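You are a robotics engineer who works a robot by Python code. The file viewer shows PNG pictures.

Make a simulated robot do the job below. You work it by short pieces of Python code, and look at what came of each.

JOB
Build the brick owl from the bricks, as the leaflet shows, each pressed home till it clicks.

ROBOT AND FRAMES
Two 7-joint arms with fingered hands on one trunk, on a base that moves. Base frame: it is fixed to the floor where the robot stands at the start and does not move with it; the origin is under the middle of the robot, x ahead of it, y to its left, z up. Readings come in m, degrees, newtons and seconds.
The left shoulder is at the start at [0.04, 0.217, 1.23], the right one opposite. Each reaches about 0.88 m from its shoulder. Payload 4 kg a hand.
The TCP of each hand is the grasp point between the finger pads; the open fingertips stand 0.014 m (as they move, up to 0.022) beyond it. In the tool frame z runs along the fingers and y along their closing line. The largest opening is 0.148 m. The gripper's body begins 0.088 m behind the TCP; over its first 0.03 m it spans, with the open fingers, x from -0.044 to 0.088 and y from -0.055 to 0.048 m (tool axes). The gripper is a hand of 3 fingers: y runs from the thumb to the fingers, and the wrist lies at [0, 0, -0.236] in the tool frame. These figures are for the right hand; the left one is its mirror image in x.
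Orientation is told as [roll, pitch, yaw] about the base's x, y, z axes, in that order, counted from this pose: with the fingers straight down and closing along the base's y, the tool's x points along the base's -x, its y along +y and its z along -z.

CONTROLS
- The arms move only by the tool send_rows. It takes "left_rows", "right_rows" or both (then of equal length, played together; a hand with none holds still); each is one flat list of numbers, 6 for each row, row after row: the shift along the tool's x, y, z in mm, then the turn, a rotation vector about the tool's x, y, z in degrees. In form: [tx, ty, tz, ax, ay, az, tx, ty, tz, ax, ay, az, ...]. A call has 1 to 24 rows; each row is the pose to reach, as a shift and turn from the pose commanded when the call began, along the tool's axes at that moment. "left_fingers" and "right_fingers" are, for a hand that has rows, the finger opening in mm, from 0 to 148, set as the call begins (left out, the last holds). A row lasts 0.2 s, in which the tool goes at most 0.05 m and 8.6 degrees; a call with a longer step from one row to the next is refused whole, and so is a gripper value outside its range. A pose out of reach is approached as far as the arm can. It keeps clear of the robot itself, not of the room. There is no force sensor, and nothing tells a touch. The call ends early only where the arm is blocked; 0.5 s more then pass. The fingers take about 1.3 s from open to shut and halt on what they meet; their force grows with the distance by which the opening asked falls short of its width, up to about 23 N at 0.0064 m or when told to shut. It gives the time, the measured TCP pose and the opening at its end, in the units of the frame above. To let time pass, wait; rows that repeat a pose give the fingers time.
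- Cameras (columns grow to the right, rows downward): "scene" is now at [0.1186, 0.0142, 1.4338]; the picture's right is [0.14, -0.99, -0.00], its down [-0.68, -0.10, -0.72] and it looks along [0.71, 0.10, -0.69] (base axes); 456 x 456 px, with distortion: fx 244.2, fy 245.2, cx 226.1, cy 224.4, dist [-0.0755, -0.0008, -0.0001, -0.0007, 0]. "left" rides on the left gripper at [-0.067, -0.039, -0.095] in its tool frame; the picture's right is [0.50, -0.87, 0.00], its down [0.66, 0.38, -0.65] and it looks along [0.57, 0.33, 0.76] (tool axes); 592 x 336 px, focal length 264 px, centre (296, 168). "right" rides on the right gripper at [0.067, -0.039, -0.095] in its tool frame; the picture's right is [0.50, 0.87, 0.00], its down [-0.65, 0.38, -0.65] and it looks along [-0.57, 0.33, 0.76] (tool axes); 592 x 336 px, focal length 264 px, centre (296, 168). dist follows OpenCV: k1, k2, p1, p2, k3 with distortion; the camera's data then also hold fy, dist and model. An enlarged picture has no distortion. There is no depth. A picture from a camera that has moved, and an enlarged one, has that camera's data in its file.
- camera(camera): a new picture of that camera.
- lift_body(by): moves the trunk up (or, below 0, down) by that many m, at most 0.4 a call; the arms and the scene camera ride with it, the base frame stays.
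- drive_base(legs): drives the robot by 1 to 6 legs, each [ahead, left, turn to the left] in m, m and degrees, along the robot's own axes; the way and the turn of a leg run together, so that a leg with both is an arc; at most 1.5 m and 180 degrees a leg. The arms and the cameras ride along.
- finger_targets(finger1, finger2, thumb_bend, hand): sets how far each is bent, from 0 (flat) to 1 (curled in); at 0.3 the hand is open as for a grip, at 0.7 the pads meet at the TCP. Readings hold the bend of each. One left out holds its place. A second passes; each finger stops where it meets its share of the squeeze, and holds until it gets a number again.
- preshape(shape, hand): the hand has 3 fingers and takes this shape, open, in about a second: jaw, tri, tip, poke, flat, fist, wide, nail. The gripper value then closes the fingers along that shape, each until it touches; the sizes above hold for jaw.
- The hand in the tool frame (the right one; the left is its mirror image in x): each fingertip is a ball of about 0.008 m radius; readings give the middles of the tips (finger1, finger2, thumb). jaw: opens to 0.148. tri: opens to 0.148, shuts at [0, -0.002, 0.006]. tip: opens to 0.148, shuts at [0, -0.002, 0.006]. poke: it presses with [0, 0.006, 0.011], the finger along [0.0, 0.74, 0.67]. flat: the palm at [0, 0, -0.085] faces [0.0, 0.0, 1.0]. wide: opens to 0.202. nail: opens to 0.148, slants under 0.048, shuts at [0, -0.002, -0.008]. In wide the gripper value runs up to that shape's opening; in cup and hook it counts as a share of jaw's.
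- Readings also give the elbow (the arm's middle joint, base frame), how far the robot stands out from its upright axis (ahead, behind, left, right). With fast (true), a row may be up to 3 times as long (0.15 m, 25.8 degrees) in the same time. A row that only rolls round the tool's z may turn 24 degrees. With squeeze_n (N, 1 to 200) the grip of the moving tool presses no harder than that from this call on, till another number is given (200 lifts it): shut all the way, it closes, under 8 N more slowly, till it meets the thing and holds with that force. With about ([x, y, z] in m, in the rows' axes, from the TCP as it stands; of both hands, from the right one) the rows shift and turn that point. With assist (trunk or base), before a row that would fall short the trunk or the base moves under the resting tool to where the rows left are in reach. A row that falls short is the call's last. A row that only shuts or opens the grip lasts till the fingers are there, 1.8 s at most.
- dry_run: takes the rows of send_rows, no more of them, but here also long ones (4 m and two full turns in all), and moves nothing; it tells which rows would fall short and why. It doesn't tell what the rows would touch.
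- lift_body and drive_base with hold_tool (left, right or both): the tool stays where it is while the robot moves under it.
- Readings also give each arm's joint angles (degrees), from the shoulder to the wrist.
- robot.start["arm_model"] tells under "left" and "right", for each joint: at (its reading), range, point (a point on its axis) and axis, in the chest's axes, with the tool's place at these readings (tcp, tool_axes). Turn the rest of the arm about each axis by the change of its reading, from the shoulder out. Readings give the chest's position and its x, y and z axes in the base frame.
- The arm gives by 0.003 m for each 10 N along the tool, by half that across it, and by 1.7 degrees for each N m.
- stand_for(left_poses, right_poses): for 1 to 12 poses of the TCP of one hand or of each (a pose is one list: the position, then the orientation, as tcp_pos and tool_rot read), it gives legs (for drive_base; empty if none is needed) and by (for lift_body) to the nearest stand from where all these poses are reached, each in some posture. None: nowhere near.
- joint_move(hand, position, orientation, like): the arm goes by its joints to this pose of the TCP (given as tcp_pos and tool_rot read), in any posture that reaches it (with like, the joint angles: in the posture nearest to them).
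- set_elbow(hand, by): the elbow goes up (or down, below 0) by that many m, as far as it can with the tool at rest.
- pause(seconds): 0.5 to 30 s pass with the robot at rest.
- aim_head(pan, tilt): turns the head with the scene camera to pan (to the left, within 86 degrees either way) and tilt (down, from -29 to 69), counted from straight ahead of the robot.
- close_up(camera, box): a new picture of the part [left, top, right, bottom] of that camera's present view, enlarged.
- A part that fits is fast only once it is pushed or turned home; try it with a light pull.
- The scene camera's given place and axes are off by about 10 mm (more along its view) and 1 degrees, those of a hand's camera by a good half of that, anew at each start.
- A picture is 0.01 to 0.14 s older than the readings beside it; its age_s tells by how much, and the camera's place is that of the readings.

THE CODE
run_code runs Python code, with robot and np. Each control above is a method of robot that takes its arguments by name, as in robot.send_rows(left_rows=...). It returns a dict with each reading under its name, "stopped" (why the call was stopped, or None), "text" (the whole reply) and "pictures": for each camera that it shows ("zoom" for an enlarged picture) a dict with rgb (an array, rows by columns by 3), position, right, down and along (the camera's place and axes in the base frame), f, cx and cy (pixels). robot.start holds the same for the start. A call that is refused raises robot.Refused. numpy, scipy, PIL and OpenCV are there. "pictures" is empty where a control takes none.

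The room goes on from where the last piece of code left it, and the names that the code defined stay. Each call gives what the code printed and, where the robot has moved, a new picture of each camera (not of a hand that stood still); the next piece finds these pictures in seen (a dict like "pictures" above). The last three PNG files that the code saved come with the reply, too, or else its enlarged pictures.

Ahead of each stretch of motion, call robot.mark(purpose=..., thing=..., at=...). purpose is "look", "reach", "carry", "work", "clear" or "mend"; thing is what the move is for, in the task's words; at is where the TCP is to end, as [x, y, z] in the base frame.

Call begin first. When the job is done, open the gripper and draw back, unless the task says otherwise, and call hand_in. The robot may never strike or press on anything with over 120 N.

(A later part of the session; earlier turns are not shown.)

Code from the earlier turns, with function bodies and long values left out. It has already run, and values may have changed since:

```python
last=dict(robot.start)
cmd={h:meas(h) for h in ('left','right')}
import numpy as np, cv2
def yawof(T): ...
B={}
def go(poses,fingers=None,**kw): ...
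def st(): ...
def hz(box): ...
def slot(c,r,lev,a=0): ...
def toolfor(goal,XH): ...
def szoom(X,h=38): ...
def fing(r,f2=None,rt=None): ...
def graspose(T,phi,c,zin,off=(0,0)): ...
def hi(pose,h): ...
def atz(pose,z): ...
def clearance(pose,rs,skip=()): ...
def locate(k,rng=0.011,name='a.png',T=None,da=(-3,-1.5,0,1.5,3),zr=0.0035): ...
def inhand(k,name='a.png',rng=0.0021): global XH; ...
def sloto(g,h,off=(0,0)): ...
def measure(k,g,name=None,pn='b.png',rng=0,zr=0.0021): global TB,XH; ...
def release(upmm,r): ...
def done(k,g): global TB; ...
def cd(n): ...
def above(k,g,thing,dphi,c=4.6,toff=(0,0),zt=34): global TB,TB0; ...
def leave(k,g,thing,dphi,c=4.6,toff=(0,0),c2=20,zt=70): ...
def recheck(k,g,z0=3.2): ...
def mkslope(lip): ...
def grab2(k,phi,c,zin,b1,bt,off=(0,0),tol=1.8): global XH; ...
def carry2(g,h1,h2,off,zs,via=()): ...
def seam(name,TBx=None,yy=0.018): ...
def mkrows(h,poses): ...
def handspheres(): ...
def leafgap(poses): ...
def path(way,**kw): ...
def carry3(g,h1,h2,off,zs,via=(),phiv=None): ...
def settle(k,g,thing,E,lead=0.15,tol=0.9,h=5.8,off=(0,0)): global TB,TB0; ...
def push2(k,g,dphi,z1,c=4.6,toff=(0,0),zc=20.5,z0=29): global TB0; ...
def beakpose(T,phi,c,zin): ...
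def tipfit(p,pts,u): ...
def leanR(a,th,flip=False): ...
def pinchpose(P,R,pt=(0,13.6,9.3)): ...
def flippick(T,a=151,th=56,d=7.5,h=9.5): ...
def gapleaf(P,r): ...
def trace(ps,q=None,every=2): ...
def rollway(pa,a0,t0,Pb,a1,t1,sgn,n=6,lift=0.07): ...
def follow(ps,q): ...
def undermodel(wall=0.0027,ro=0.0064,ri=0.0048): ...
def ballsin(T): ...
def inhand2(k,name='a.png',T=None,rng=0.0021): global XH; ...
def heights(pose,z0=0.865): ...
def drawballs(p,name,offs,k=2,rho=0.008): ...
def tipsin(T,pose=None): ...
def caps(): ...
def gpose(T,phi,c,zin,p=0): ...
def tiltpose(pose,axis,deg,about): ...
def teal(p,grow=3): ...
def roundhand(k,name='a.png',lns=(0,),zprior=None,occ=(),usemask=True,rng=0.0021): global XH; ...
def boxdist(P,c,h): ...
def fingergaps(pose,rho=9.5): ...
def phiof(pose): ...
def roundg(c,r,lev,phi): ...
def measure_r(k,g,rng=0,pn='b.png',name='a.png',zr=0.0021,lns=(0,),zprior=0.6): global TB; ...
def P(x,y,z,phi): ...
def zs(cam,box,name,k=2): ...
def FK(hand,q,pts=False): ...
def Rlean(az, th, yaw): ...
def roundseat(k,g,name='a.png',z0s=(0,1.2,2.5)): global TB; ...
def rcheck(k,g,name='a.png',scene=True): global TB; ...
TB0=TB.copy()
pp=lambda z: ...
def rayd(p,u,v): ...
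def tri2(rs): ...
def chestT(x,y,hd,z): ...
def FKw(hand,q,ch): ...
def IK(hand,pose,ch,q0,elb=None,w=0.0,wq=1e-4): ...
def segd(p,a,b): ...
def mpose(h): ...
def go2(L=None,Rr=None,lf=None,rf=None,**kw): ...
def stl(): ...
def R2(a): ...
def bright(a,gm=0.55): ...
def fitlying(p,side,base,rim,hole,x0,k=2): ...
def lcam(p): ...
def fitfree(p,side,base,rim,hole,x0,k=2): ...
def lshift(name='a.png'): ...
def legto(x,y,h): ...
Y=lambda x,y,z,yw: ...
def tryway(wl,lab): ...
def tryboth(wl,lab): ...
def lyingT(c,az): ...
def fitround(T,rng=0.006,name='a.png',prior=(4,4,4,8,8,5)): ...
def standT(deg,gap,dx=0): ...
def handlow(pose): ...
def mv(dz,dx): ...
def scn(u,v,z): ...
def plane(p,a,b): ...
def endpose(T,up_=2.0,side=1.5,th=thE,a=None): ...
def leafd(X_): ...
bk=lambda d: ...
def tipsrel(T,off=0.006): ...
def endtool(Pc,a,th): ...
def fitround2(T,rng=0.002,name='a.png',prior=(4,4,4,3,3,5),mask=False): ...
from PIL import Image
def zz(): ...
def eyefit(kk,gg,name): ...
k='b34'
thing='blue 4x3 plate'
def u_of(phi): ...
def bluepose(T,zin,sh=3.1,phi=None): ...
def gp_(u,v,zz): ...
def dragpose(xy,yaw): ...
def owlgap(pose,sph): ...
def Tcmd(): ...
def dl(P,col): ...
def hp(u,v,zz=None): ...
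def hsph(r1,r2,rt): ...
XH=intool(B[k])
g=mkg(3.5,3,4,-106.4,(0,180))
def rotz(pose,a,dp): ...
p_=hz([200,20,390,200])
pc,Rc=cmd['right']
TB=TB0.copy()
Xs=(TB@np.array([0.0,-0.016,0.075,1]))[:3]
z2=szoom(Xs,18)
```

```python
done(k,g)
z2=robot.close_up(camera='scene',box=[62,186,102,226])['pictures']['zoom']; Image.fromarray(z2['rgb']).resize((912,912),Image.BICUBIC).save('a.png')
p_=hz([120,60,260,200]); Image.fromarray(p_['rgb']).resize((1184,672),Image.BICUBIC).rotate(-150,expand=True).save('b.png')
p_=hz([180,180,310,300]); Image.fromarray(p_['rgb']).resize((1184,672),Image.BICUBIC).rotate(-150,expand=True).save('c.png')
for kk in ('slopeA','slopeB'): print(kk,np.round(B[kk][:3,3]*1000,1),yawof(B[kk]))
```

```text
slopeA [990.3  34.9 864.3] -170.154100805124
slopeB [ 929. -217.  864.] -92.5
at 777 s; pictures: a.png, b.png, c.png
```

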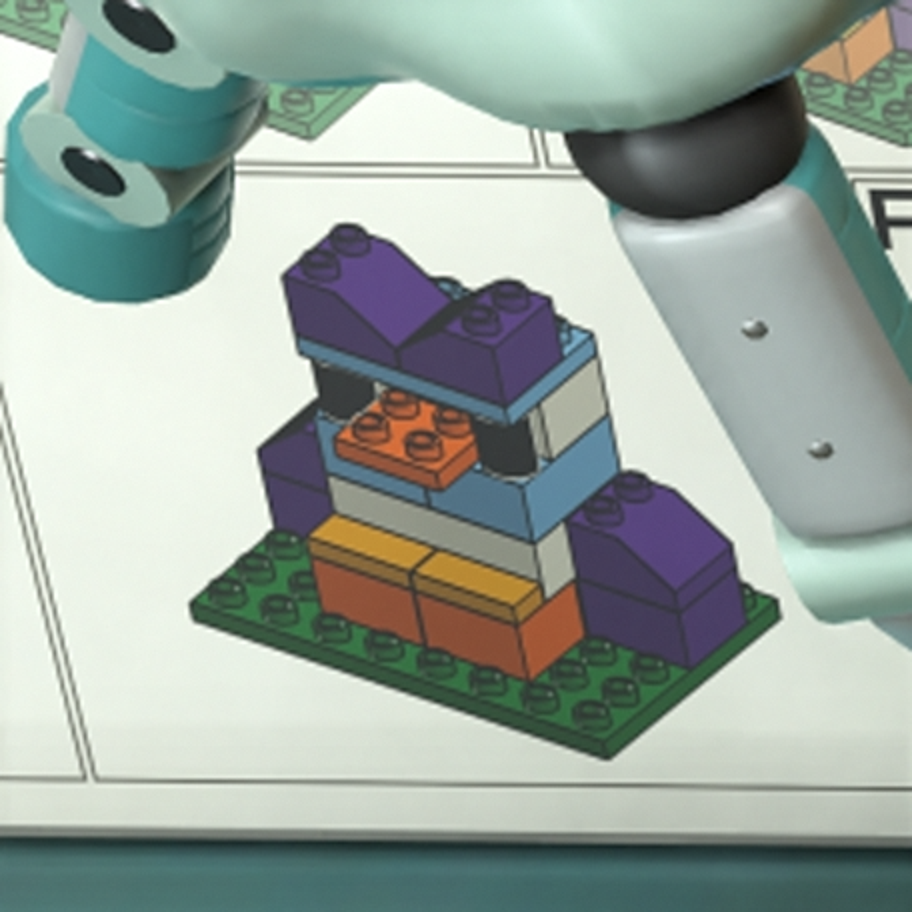

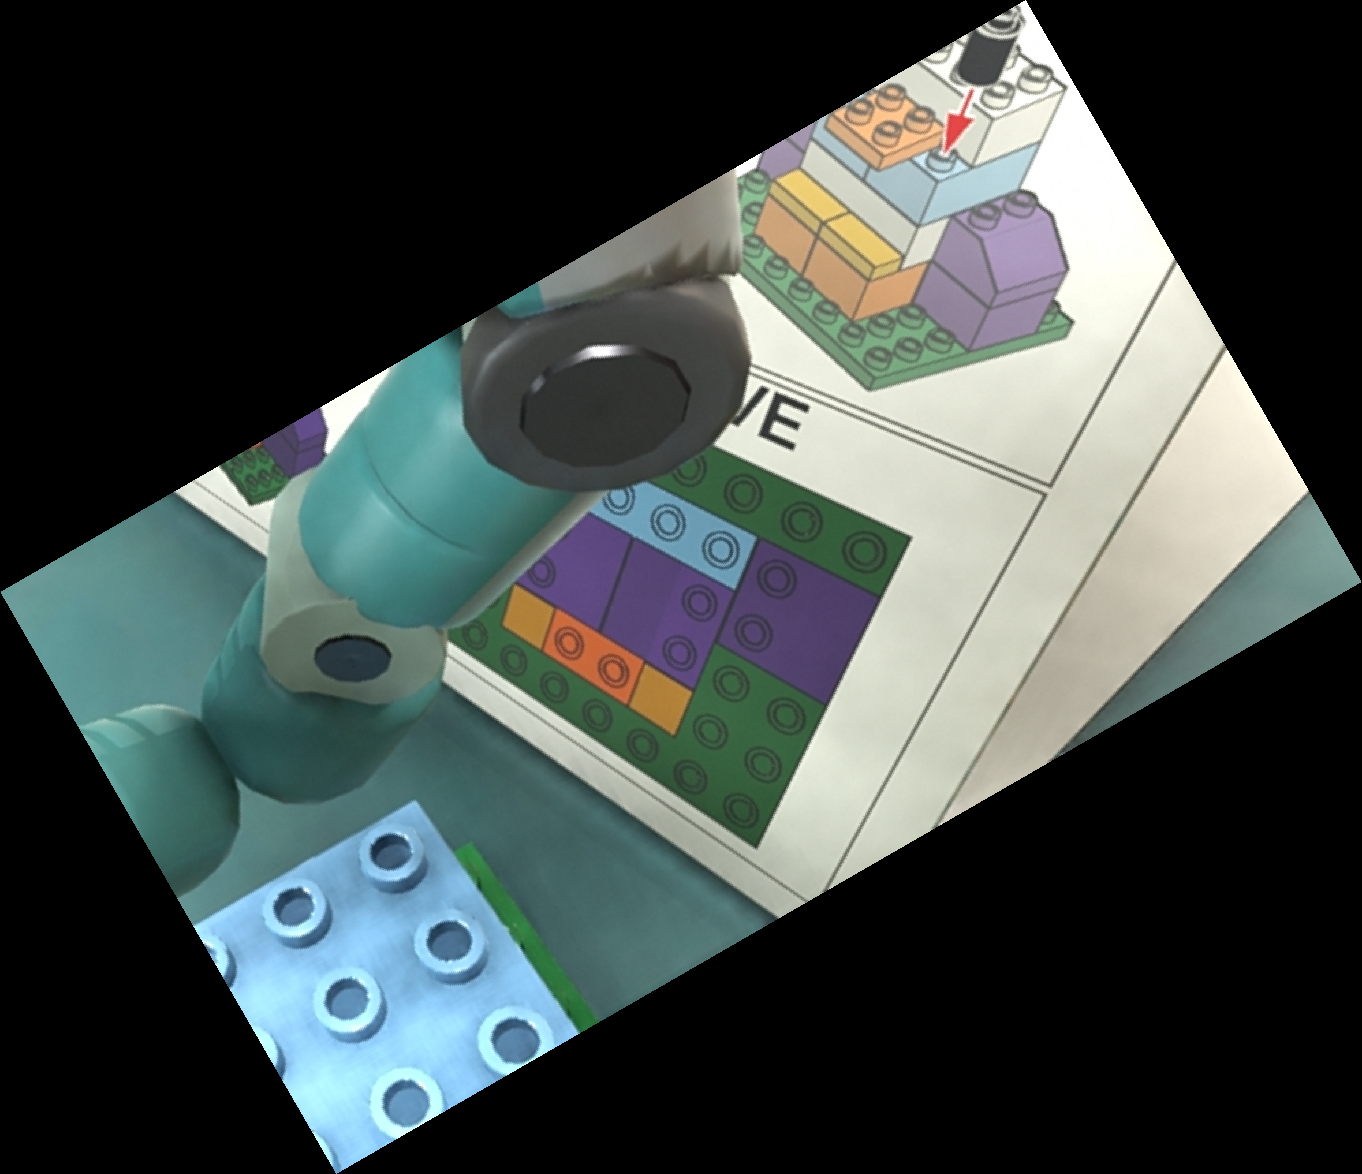

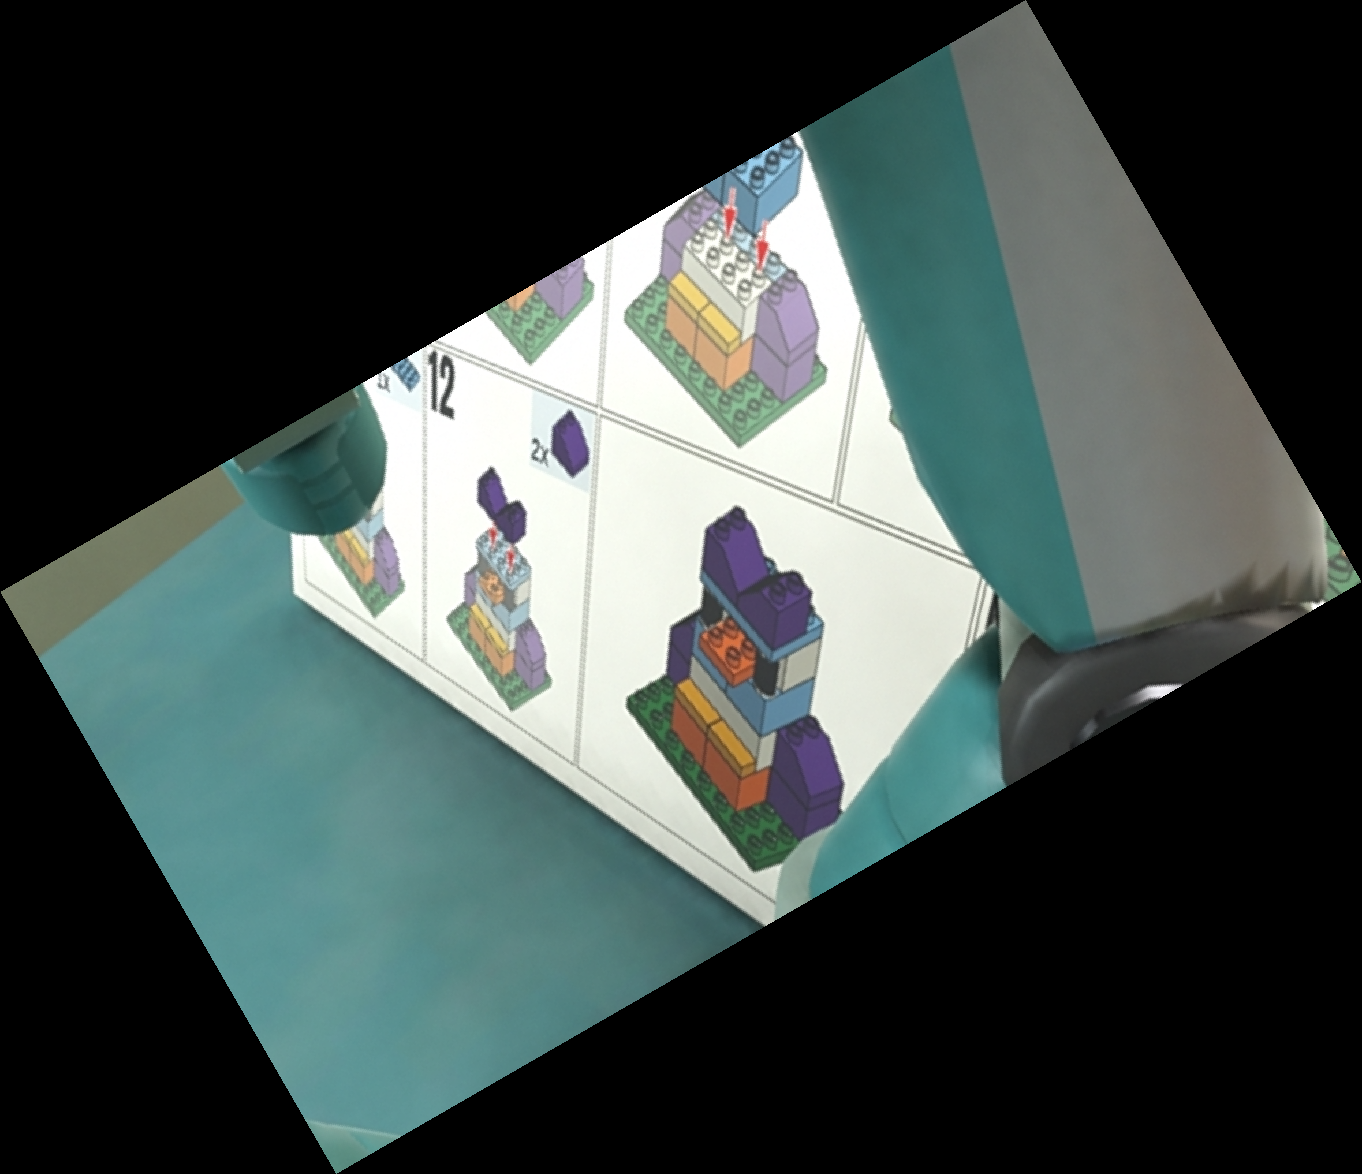

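```python
k='slopeB'; thing='purple slope (left ear)'
for n in ['graspose','grab2','settle','mkg','topof']:
    cd(n)
phi=yawof(B[k])
gp=graspose(B[k],phi,12.3,24.3,(-3,0))
print(gp[0],phiof(gp))
print(clearance(gp,[(33,6),(114,-14),(33,6)],skip=[k]))
pc,Rc=cmd['right']
mid=(np.array([0.73,0.14,1.01]),Rc)
ps,ok=path([mid,atz(gp,0.955),hi(gp,40)]); print(ok,len(ps))
```

```text
graspose (T, phi, c, zin, off=(0, 0)) : presspose + NULL app + NULL T, off 0 [] 0.001 * off 1 [] 0.001 * 0 list3 call2 phi, c zin call4 return_value 

grab2 (k, phi, c, zin, b1, bt, off=(0, 0), tol=1.8) : graspose + NULL B k [] phi, c zin, off call5 ->gp; descend + NULL gp call1 ; st + NULL call0 ; locate + NULL k 0 None ('rng', 'name') call_kw unpack_sequence ->('T', 'info'); intool + NULL T call1 ->XH; graspose + NULL T, phi c, zin off call5 ->('g2', 'g2'); 0 [] gp 0 [] - 1000.0 * ->e; np .abs e call1 .max call0 tol bool(>) pop_jump_if_false print + NULL 'correct' e call2 ; go + NULL g2, g2 list2 call1 ; locate + NULL k 0 None ('rng', 'name') call_kw unpack_sequence ->('T', 'info'); intool + NULL T call1 ->XH; upd + NULL robot .finger_targets b1, bt 'right' ('finger1', 'thumb_bend', 'hand') call_kw call1 ; st + NULL call0 ; inhand + NULL k 'b.png' ('name',) call_kw unpack_sequence ->('T', 'info'); info 'inl' [] 0.55 bool(<) pop_jump_if_false refit + NULL k (-8, -4, 0, 4, 8) (-8, 0, 8) ('das', 'lns') call_kw ; inhand + NULL k 'b.png' ('name',) call_kw unpack_sequence ->('T', 'info'); print + NULL lowest + NULL call0 call1 ; T, info tuple2 return_value 

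settle (k, g, thing, E, lead=0.15, tol=0.9, h=5.8, off=(0, 0)) : slidein + NULL k, g E, h tol, lead ('h', 'tol', 'lead') call_kw ->E; TB (2, 3) [] ->z0; setdown2 + NULL k, g thing (5.2, 4.2, 2.9, 1.6, 1.6, 1.6) off call5 unpack_sequence ->('E', 'f'); np .abs E None 2 slice2 3 tuple2 [] call1 .max call0 0.00055 bool(>) pop_jump_if_false print + NULL 'nudge' call1 ; toslot + NULL g 3.0 (0, 0) 2 2 ('n', 'hold') call_kw ; measure + NULL k, g call2 unpack_sequence ->('T', 'E'); z0 TB (2, 3) [] - 0.0003 / ->f; level + NULL TB call1 ->TB0; z0 TB0 (2, 3) ->None; E, f tuple2 return_value 

mkg (c, r, lev, phi, syms=(0, 90, 180, 270)) : bestsym + NULL slot + NULL c, r lev call3 XH phi, syms call4 ->('goal', 'c'); r, lev round + NULL yawof + NULL np .linalg .inv TB call1 goal @ call1 90 / call1 90 * tuple4 return_value 

topof (k, g, toff=(0, 0)) : app + NULL slot + NULL list0 g None 3 binary_slice list_extend 0 list_append call_intrinsic_1 call_function_ex toff 0 [] 0.001 * toff 1 [] 0.001 * MD kinds k [] [] .h list3 call2 return_value 

[ 0.9297 -0.2017  0.8883] -92.50000000000001
[(236.2, 'slopeA'), (99.0, 'slopeA'), (226.4, 'slopeA')]
rows 18 leaflet gap 92
True 18
at 777 s; pictures: scene
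```

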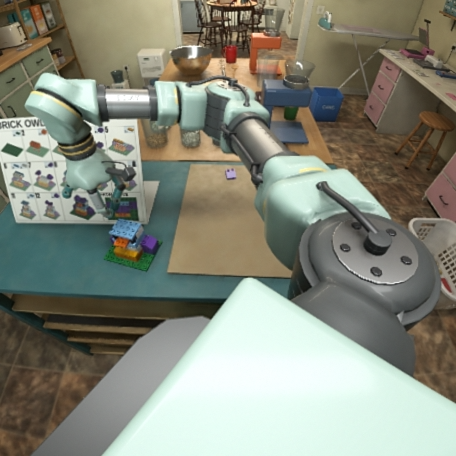

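```python
robot.mark(purpose='reach',thing=thing,at=[float(v) for v in np.round(gp[0],3)])
fing(33,f2=0)
r=go(ps)
st()
T=locate(k,rng=0.014,da=(-8,-4,0,4,8))
```

```text
tcp [ 930.  -201.5  927.2] err [ 0.3  0.2 -1.1] roterr [ 0.02  0.22 -0.  ] rot [0.2, 0.1, 57.5] w 0.043 bend [0.56, 0.05, 0.56]
 tips r [ 33.7 110.1  33.1] z [  6.4 -12.2   6.7] q [67.4, 101.1, -86.5, 77.6, -106.6, 86.6, 34.7] t 783.5
slopeB [ 928.08 -218.24  865.88] [  0.     0.   -92.64]
   {'n': 298, 'N': 308, 'med': 0.071, 'inl': 0.81, 'sd': array([0.03, 0.1 , 0.23, 0.15]), 'score': 0.246}
at 784 s; pictures: scene, right, a.png
```

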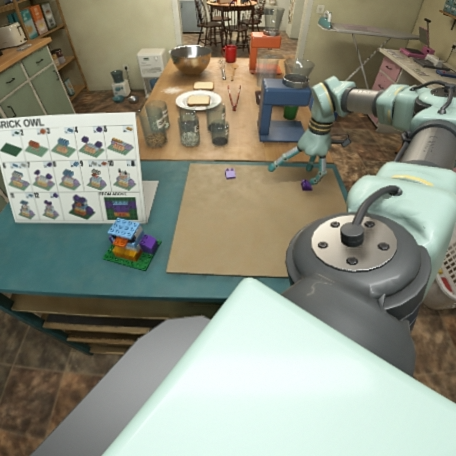

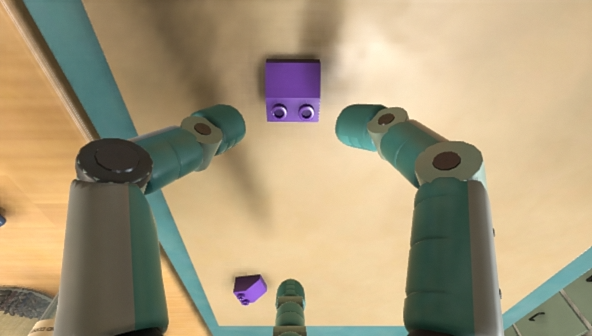

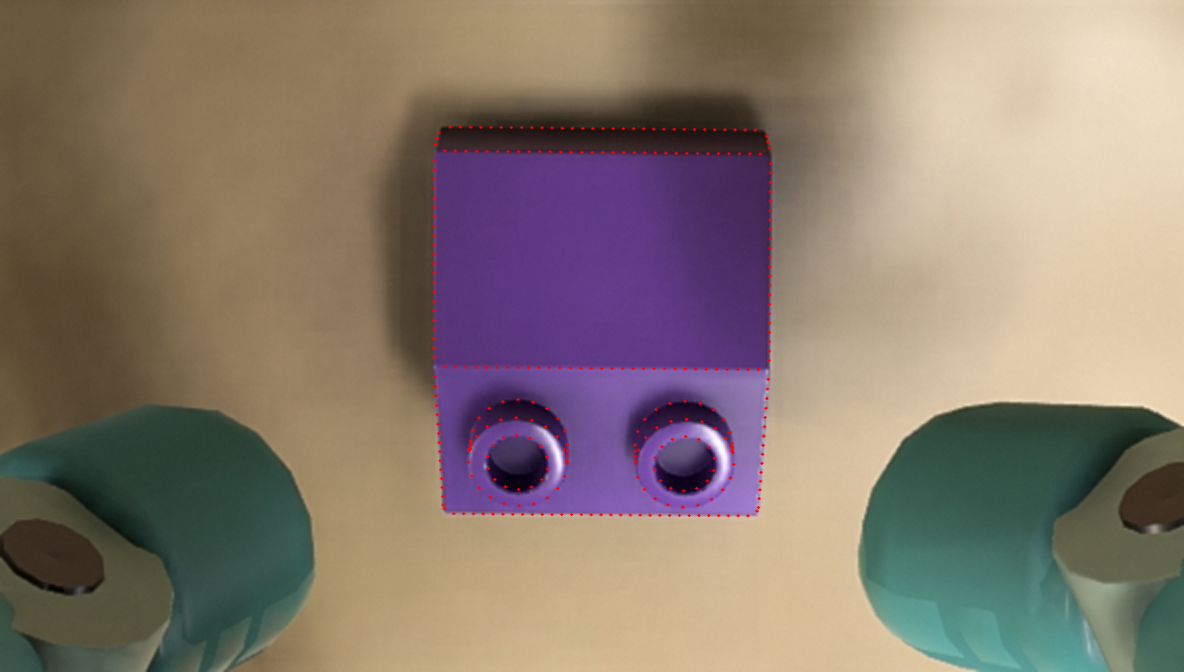

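```python
phi=yawof(B[k])
res=grab2(k,phi,12.3,24.0,0.655,0.619,(-3,0))
print(last['right_fingertips'])
```

```text
tcp [ 930.1 -203.2  889. ] err [ 1.3 -0.2 -0.9] roterr [0.02 0.22 0.14] rot [0.2, 0.1, 57.5] w 0.043 bend [0.56, 0.05, 0.56]
 tips r [ 33.7 110.1  33.1] z [  6.4 -12.2   6.7] q [66.1, 99.1, -92.6, 75.7, -101.1, 77.7, 36.9] t 784.8
slopeB [ 927.59 -217.77  866.05] [  0.     0.   -92.84]
   {'n': 301, 'N': 306, 'med': 0.084, 'inl': 0.77, 'sd': array([0.03, 0.11, 0.18, 0.18]), 'score': 0.221}
  in hand: c 14.86 p 0.50 z 23.83 | lean c 0.00 p 0.00 | x-axis 0.20
tcp [ 930.2 -203.   889.2] err [ 1.4 -0.  -0.7] roterr [-0.03  0.14  0.14] rot [0.1, 0.1, 57.5] w 0.0277 bend [0.61, 0.05, 0.61]
 tips r [ 24.  110.1  23.9] z [  8.  -12.2   5.7] q [66.1, 99.1, -92.5, 75.8, -101.1, 77.7, 37.0] t 786.0
slopeB {'n': 254, 'N': 266, 'med': 0.056, 'inl': 0.84, 'sd': array([0.14, 0.18, 0.19, 0.42, 0.56, 0.37])}
  in hand: c 11.89 p 0.25 z 23.57 | lean c -1.76 p -0.26 | x-axis 8.05
[np.float64(0.8), np.float64(3.2)]
[[0.0187, 0.0151, 0.008], [-0.0953, 0.0551, -0.0122], [-0.0001, -0.0239, 0.0057]]
at 786 s; pictures: scene, right, b.png
```

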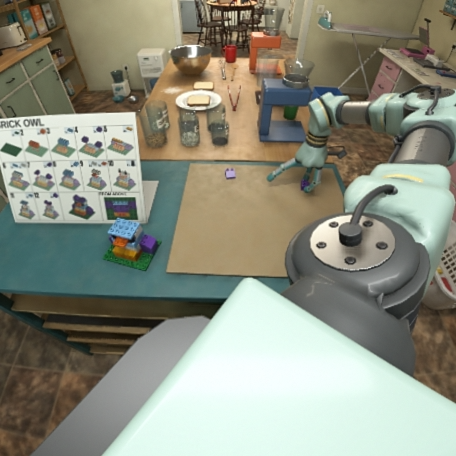

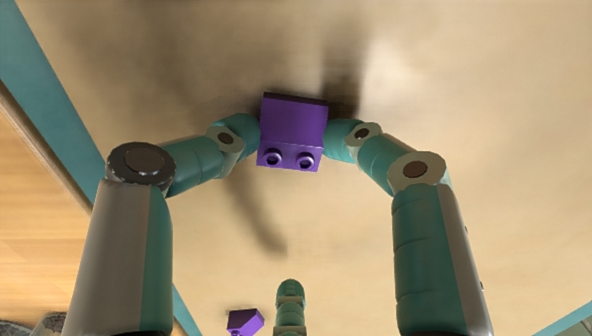

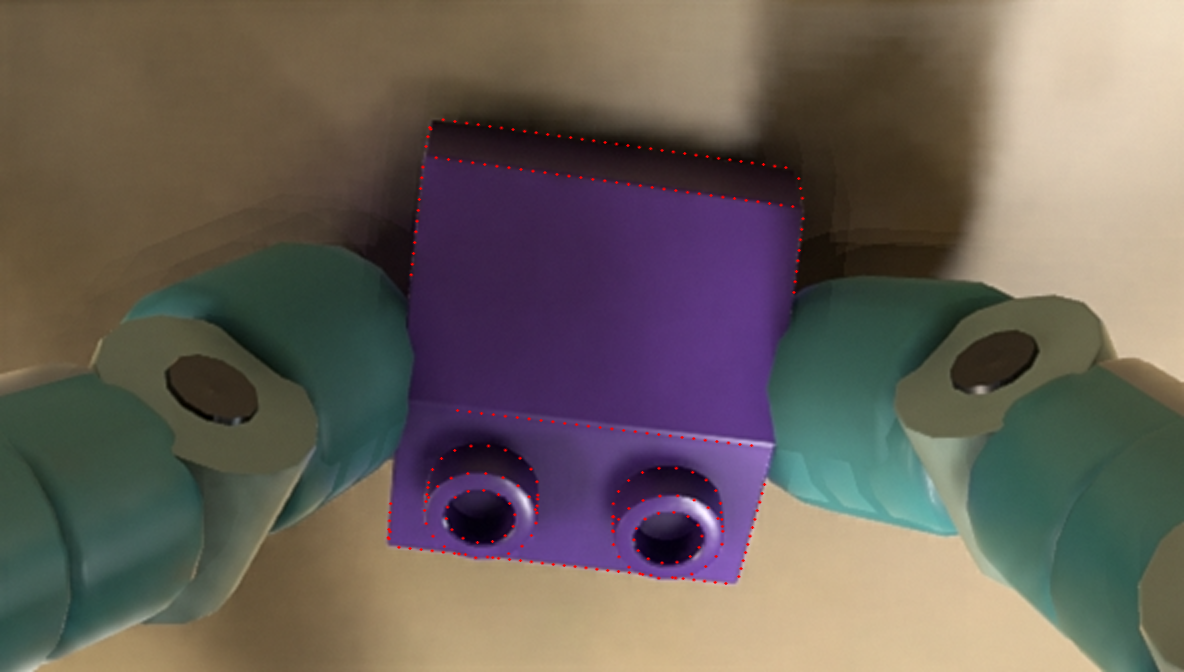

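```python
g=(2.5,2.5,4+1/3,0)
tp=toolfor(sloto(g,3.5),XH); print(tp[0],phiof(tp), np.round((np.linalg.inv(TB)@slot(*g))[:3,3]*1000,1))
robot.mark(purpose='carry',thing=thing,at=[float(v) for v in np.round(tp[0],3)])
pc,Rc=cmd['right']
r=go([(pc+np.array([0,0,d]),Rc) for d in (0.004,0.010,0.016)])
st()
res=inhand(k,rng=0.003)
```

```text
[0.7023 0.3323 0.9735] -98.44111920450091 [-16.   0.  89.]
tcp [ 930.2 -203.4  905.1] err [ 1.4 -0.4 -0.8] roterr [-0.01  0.36  0.44] rot [0.3, 0.2, 57.8] w 0.0277 bend [0.61, 0.05, 0.61]
 tips r [ 24.5 110.1  23.1] z [  7.8 -12.2   5.9] q [66.0, 100.1, -89.8, 76.6, -103.0, 80.9, 36.1] t 787.1
slopeB {'n': 281, 'N': 285, 'med': 0.07, 'inl': 0.81, 'sd': array([0.09, 0.14, 0.17, 0.39, 0.37, 0.27])}
  in hand: c 11.35 p 0.43 z 23.69 | lean c -1.15 p 2.70 | x-axis 7.77
at 787 s; pictures: scene, right, a.png
```

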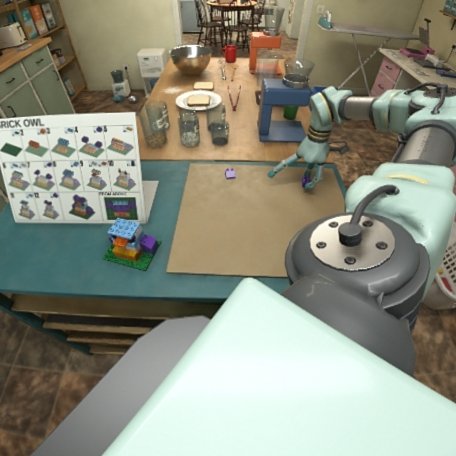

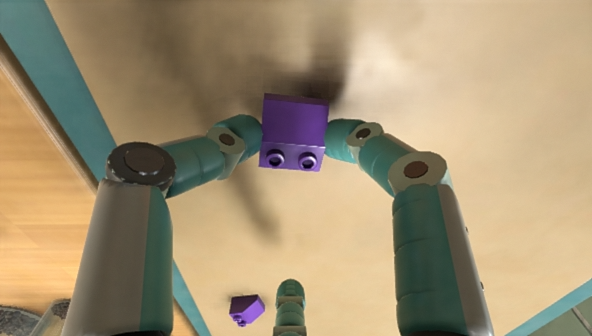

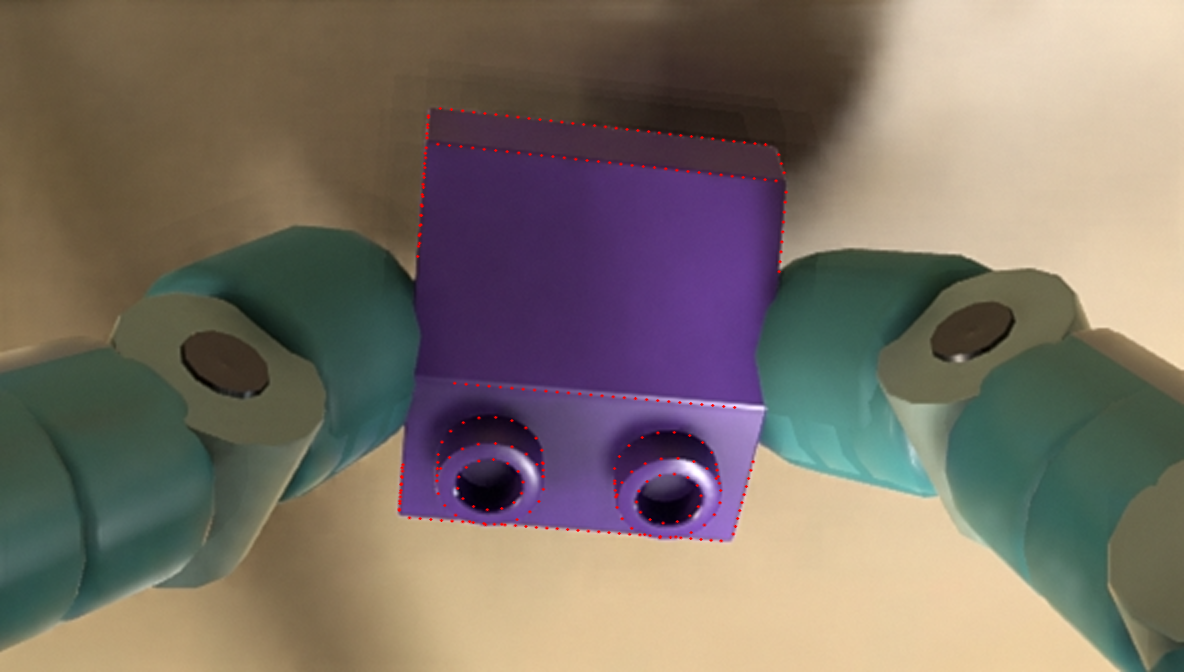

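```python
pc,Rc=cmd['right']
tp=toolfor(sloto(g,30),XH)
m1=(np.array([0.905,-0.17,0.925]),Rc); m2=(np.array([0.735,0.085,0.945]),tp[1])
ps,ok=path([m1,m2]); print(ok,len(ps))
print([float(owlgap(p,hsph(24,24,24)+[((-0.0953,0.055,-0.012),0.014),((-0.075,0.043,-0.045),0.014)])[0]) for p in ps])
r=go(ps)
st()
res=inhand(k,rng=0.003)
```

```text
rows 12 leaflet gap 104
True 12
[363.5, 344.1, 312.9, 280.0, 247.6, 215.8, 184.5, 151.9, 120.3, 92.6, 76.2, 67.1]
tcp [735.3  85.7 945. ] err [0.3 0.7 0. ] roterr [0.16 0.11 0.03] rot [3.1, 0.3, 51.3] w 0.0277 bend [0.61, 0.05, 0.61]
 tips r [ 24.5 110.1  23.2] z [  7.8 -12.2   5.9] q [73.0, 81.5, -81.1, 125.8, -125.1, 99.9, 104.3] t 790.3
slopeB {'n': 282, 'N': 286, 'med': 0.058, 'inl': 0.87, 'sd': array([0.08, 0.12, 0.17, 0.35, 0.37, 0.26])}
  in hand: c 11.02 p 0.36 z 23.91 | lean c -0.87 p 2.94 | x-axis 7.59
at 790 s; pictures: scene, right, a.png
```

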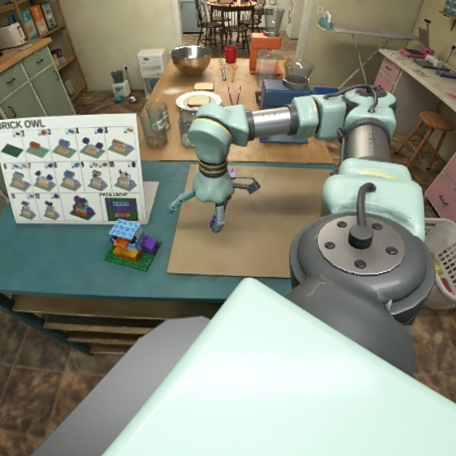

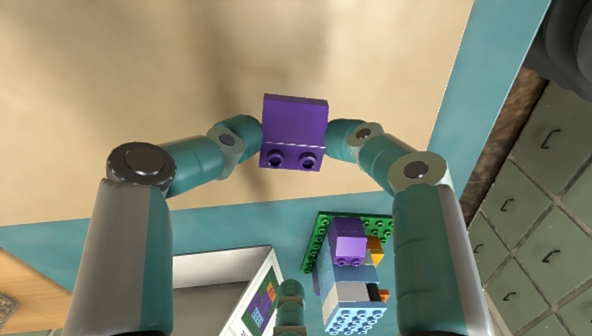

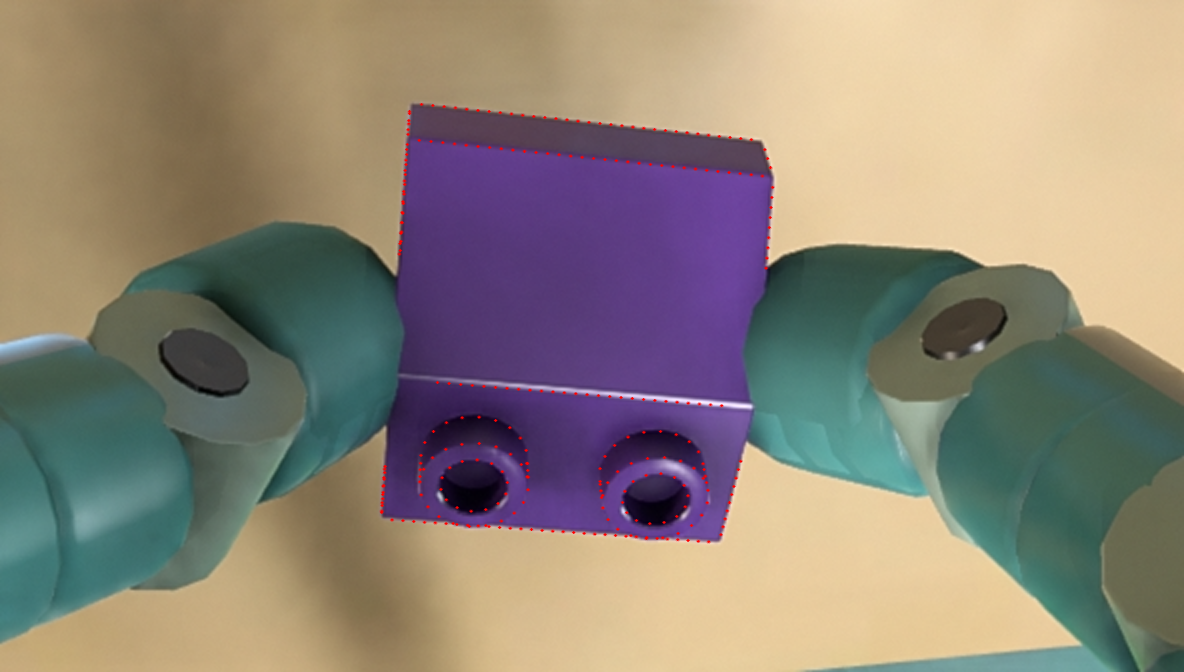

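```python
def owlgap(pose,sph,extra=()):
    Ti=np.linalg.inv(TB); best=(1e9,None)
    boxes=[((0,0,5),(64,48,5.1)),((48,16,24),(16,16,24.5)),((-48,16,24),(16,16,24.5)),((0,8,46.7),(32,24,46.7)),((0,-24,37),(32,8,37.2))]+list(extra)
    for i,(c_,r_) in enumerate(sph):
        W=pose[0]+pose[1]@np.array(c_); L=(Ti@np.r_[W,1])[:3]*1000
        for bc,bh in boxes:
            d=np.linalg.norm(np.maximum(np.abs(L-np.array(bc))-np.array(bh),0))-r_*1000
            if d<best[0]: best=(round(float(d),1),i)
    return best
def slopesph(): return hsph(24,24,24)[:8]+hsph(24,24,24)[13:]+[((-0.0953,0.055,-0.012),0.014),((-0.075,0.043,-0.045),0.014)]+[(tuple((XH@[x,y,0,1])[:3]),0.0005) for x in (-0.016,0.016) for y in (-0.016,0.016)]
e32=toolfor(sloto(g,30),XH); e13=toolfor(sloto(g,13),XH)
m=(np.array([0.722,0.17,0.995]),e32[1])
ps,ok=path([m,e32,e13]); print(ok,[owlgap(p,slopesph())[0] for p in ps])
assert ok and min(owlgap(p,slopesph())[0] for p in ps)>5
r=go(ps); st()
T,E=measure(k,g,rng=0.008)
```

```text
rows 9 leaflet gap 96
True [55.7, 41.5, 40.6, 45.6, 38.7, 23.0, 24.2, 21.1, 8.1]
tcp [703.8 330.4 983.3] err [ 0.1 -1.2  0.2] roterr [ 0.11 -0.06 -0.21] rot [3.0, 0.6, 50.9] w 0.0276 bend [0.61, 0.05, 0.61]
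 tips r [ 24.5 110.1  23.2] z [  7.8 -12.2   5.9] q [84.5, 41.7, -82.4, 97.3, -128.4, 112.5, 109.8] t 793.4
slopeB {'n': 282, 'N': 286, 'med': 0.064, 'inl': 0.8, 'sd': array([0.09, 0.14, 0.17, 0.36, 0.37, 0.27])}
  in hand: c 11.06 p 0.37 z 23.89 | lean c -1.00 p 2.82 | x-axis 7.33
plate [695.68 305.84 857.76] [   0.1    -0.05 -106.27]
   {'n': 2242, 'N': 2269, 'med': 0.084, 'inl': 0.77, 'sd': array([0.02, 0.04, 0.06, 0.03, 0.02, 0.03]), 'score': 0.28}
  brick vs slot (plate axes): mm [-0.08  0.44 12.37] deg [-0.2  -0.1   0.04]
at 793 s; pictures: scene, right, b.png
```

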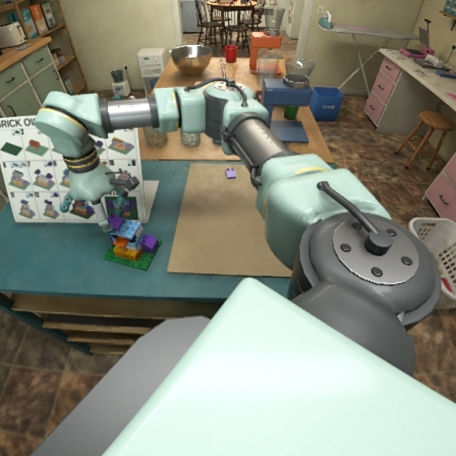

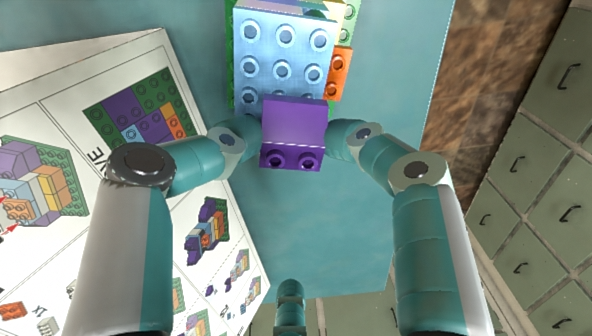

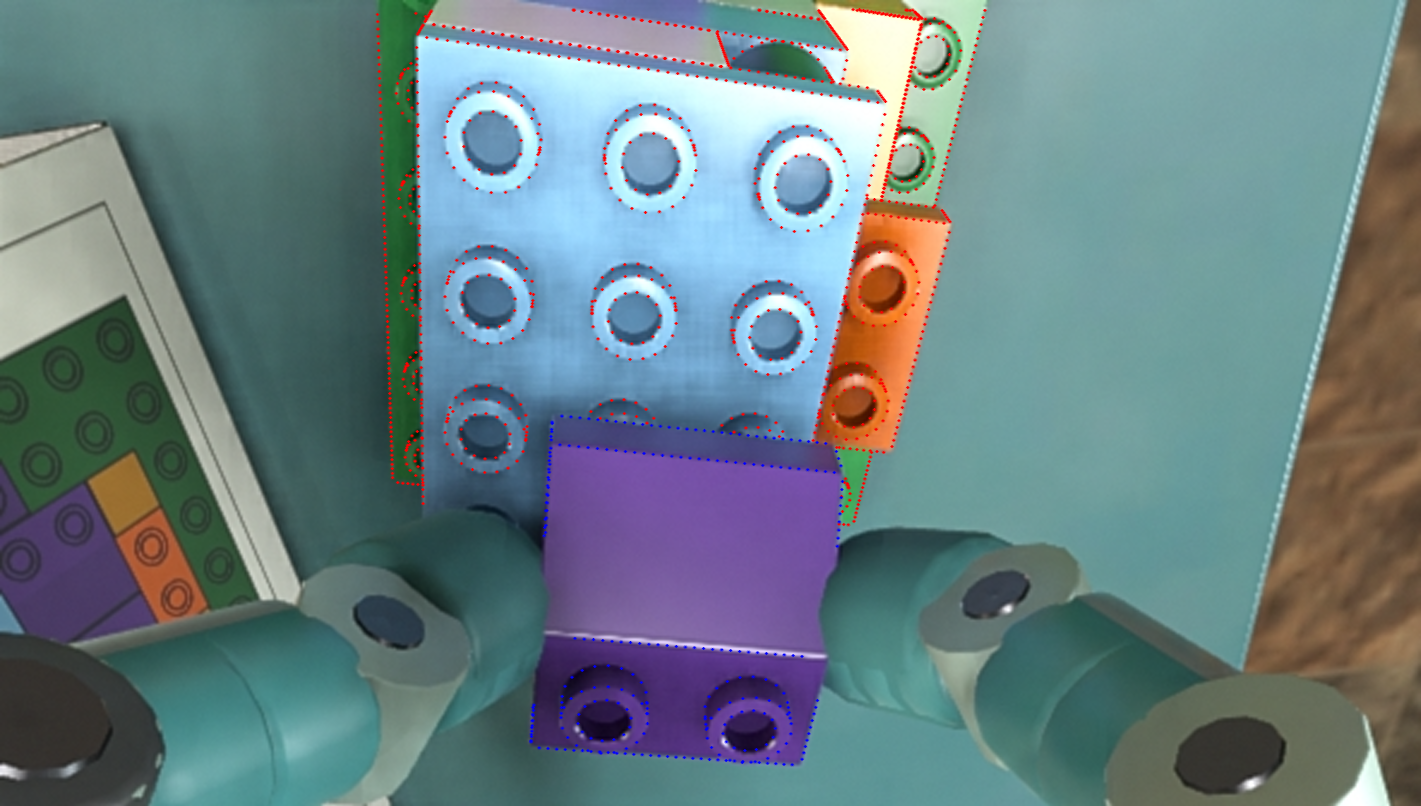

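```python
E,f=settle(k,g,thing,E)
print(f)
z2=szoom(sloto(g,0)[:3,3],24); Image.fromarray(z2['rgb']).resize((912,912),Image.BICUBIC).save('a.png')
```

```text
slopeB {'n': 284, 'N': 286, 'med': 0.069, 'inl': 0.83, 'sd': array([0.09, 0.15, 0.17, 0.36, 0.36, 0.27])}
  in hand: c 11.13 p 0.39 z 23.84 | lean c -1.18 p 2.77 | x-axis 7.31
plate [695.45 306.1  856.79] [   0.28    0.13 -106.24]
   {'n': 2306, 'N': 2360, 'med': 0.085, 'inl': 0.74, 'sd': array([0.02, 0.03, 0.06, 0.02, 0.02, 0.03]), 'score': 0.279}
  brick vs slot (plate axes): mm [-0.02  0.56  6.77] deg [-0.22 -0.36  0.01]
tcp [704.6 330.4 972.7] err [ 2.1 -1.2  1.2] roterr [ 0.26 -0.05 -0.06] rot [2.9, -0.1, 51.0] w 0.0275 bend [0.61, 0.05, 0.61]
 tips r [ 24.5 110.1  23.2] z [  7.8 -12.2   5.9] q [83.3, 41.9, -82.3, 98.0, -129.4, 111.2, 110.9] t 795.5
slopeB {'n': 281, 'N': 285, 'med': 0.065, 'inl': 0.86, 'sd': array([0.09, 0.13, 0.16, 0.35, 0.36, 0.26])}
  in hand: c 10.94 p 0.56 z 23.37 | lean c -1.97 p 2.93 | x-axis 7.63
plate [694.77 305.83 855.84] [   0.04   -0.15 -106.31]
   {'n': 2276, 'N': 2308, 'med': 0.085, 'inl': 0.76, 'sd': array([0.02, 0.03, 0.06, 0.03, 0.02, 0.03]), 'score': 0.281}
  brick vs slot (plate axes): mm [-0.16  0.02  3.1 ] deg [ 0.51 -0.48 -0.22]
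force ~ 3.1
3.14538220382854
at 796 s; pictures: scene, right, b.png, a.png
```

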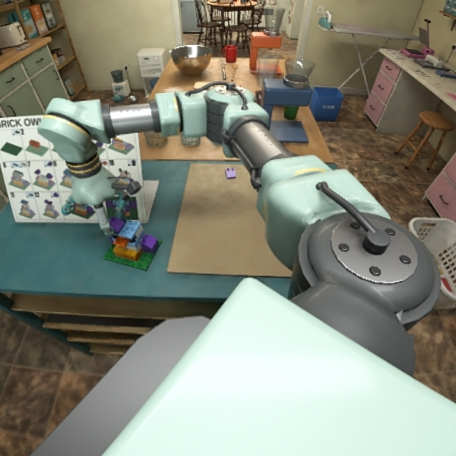

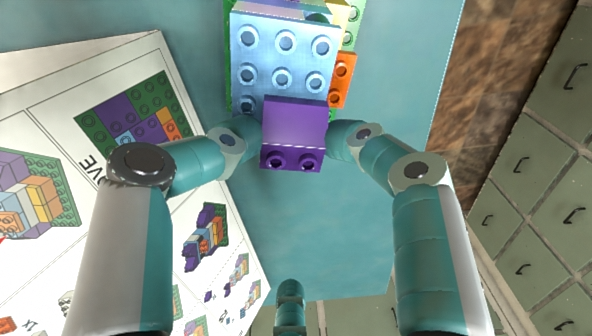

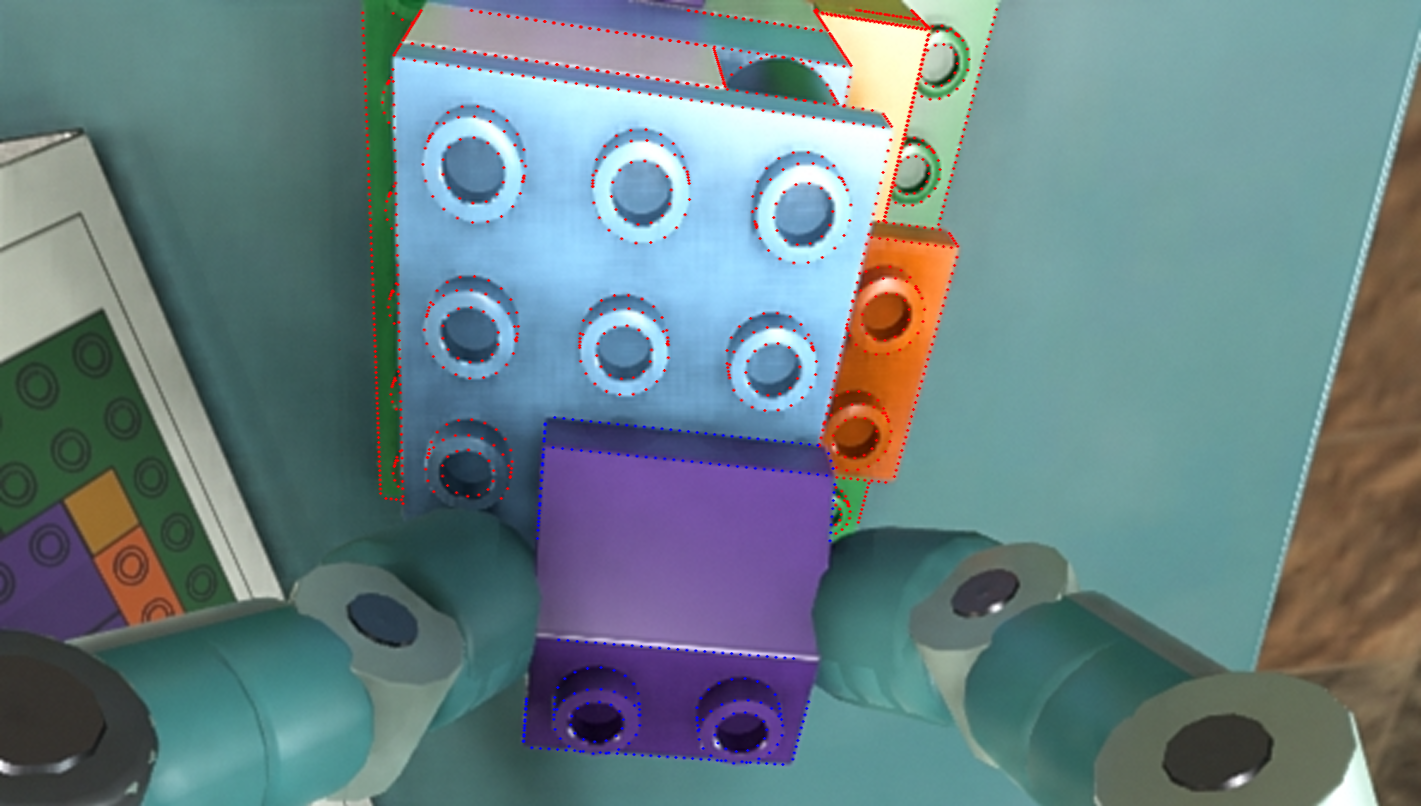

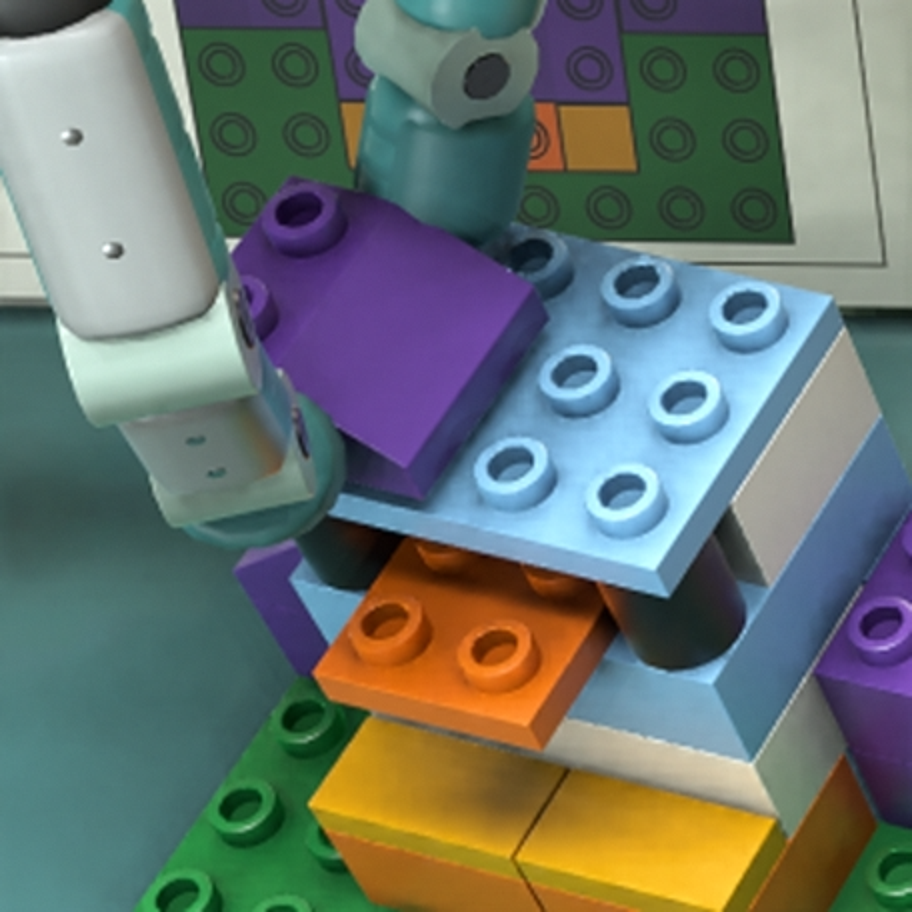

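```python
release(f*0.3,33)
TB=TB0.copy()
E=above(k,g,thing,0,4.6,(-4,0))
recheck(k,g,3.3)
```

```text
plate [696.38 305.01 857.54] [   0.42   -0.05 -106.58]
   {'n': 1950, 'N': 1972, 'med': 0.079, 'inl': 0.78, 'sd': array([0.03, 0.04, 0.07, 0.03, 0.03, 0.03]), 'score': 0.282}
slopeB {'n': 308, 'N': 308, 'med': 0.056, 'inl': 0.89, 'sd': array([0.16, 0.12, 0.2 , 0.36, 0.59, 0.36]), 'score': 0.229}
  brick vs slot: mm [-0.31  0.05  2.5 ] deg [ 0.24 -0.39 -0.15]
{'n': 305, 'N': 308, 'med': 0.052, 'inl': 0.89, 'sd': array([0.15, 0.12, 0.2 , 0.34, 0.56, 0.34])}
  brick vs slot: mm [-0.41 -0.65  2.5 ] deg [ 0.61 -0.36 -0.19]
at 798 s; pictures: scene, right, a.png
```

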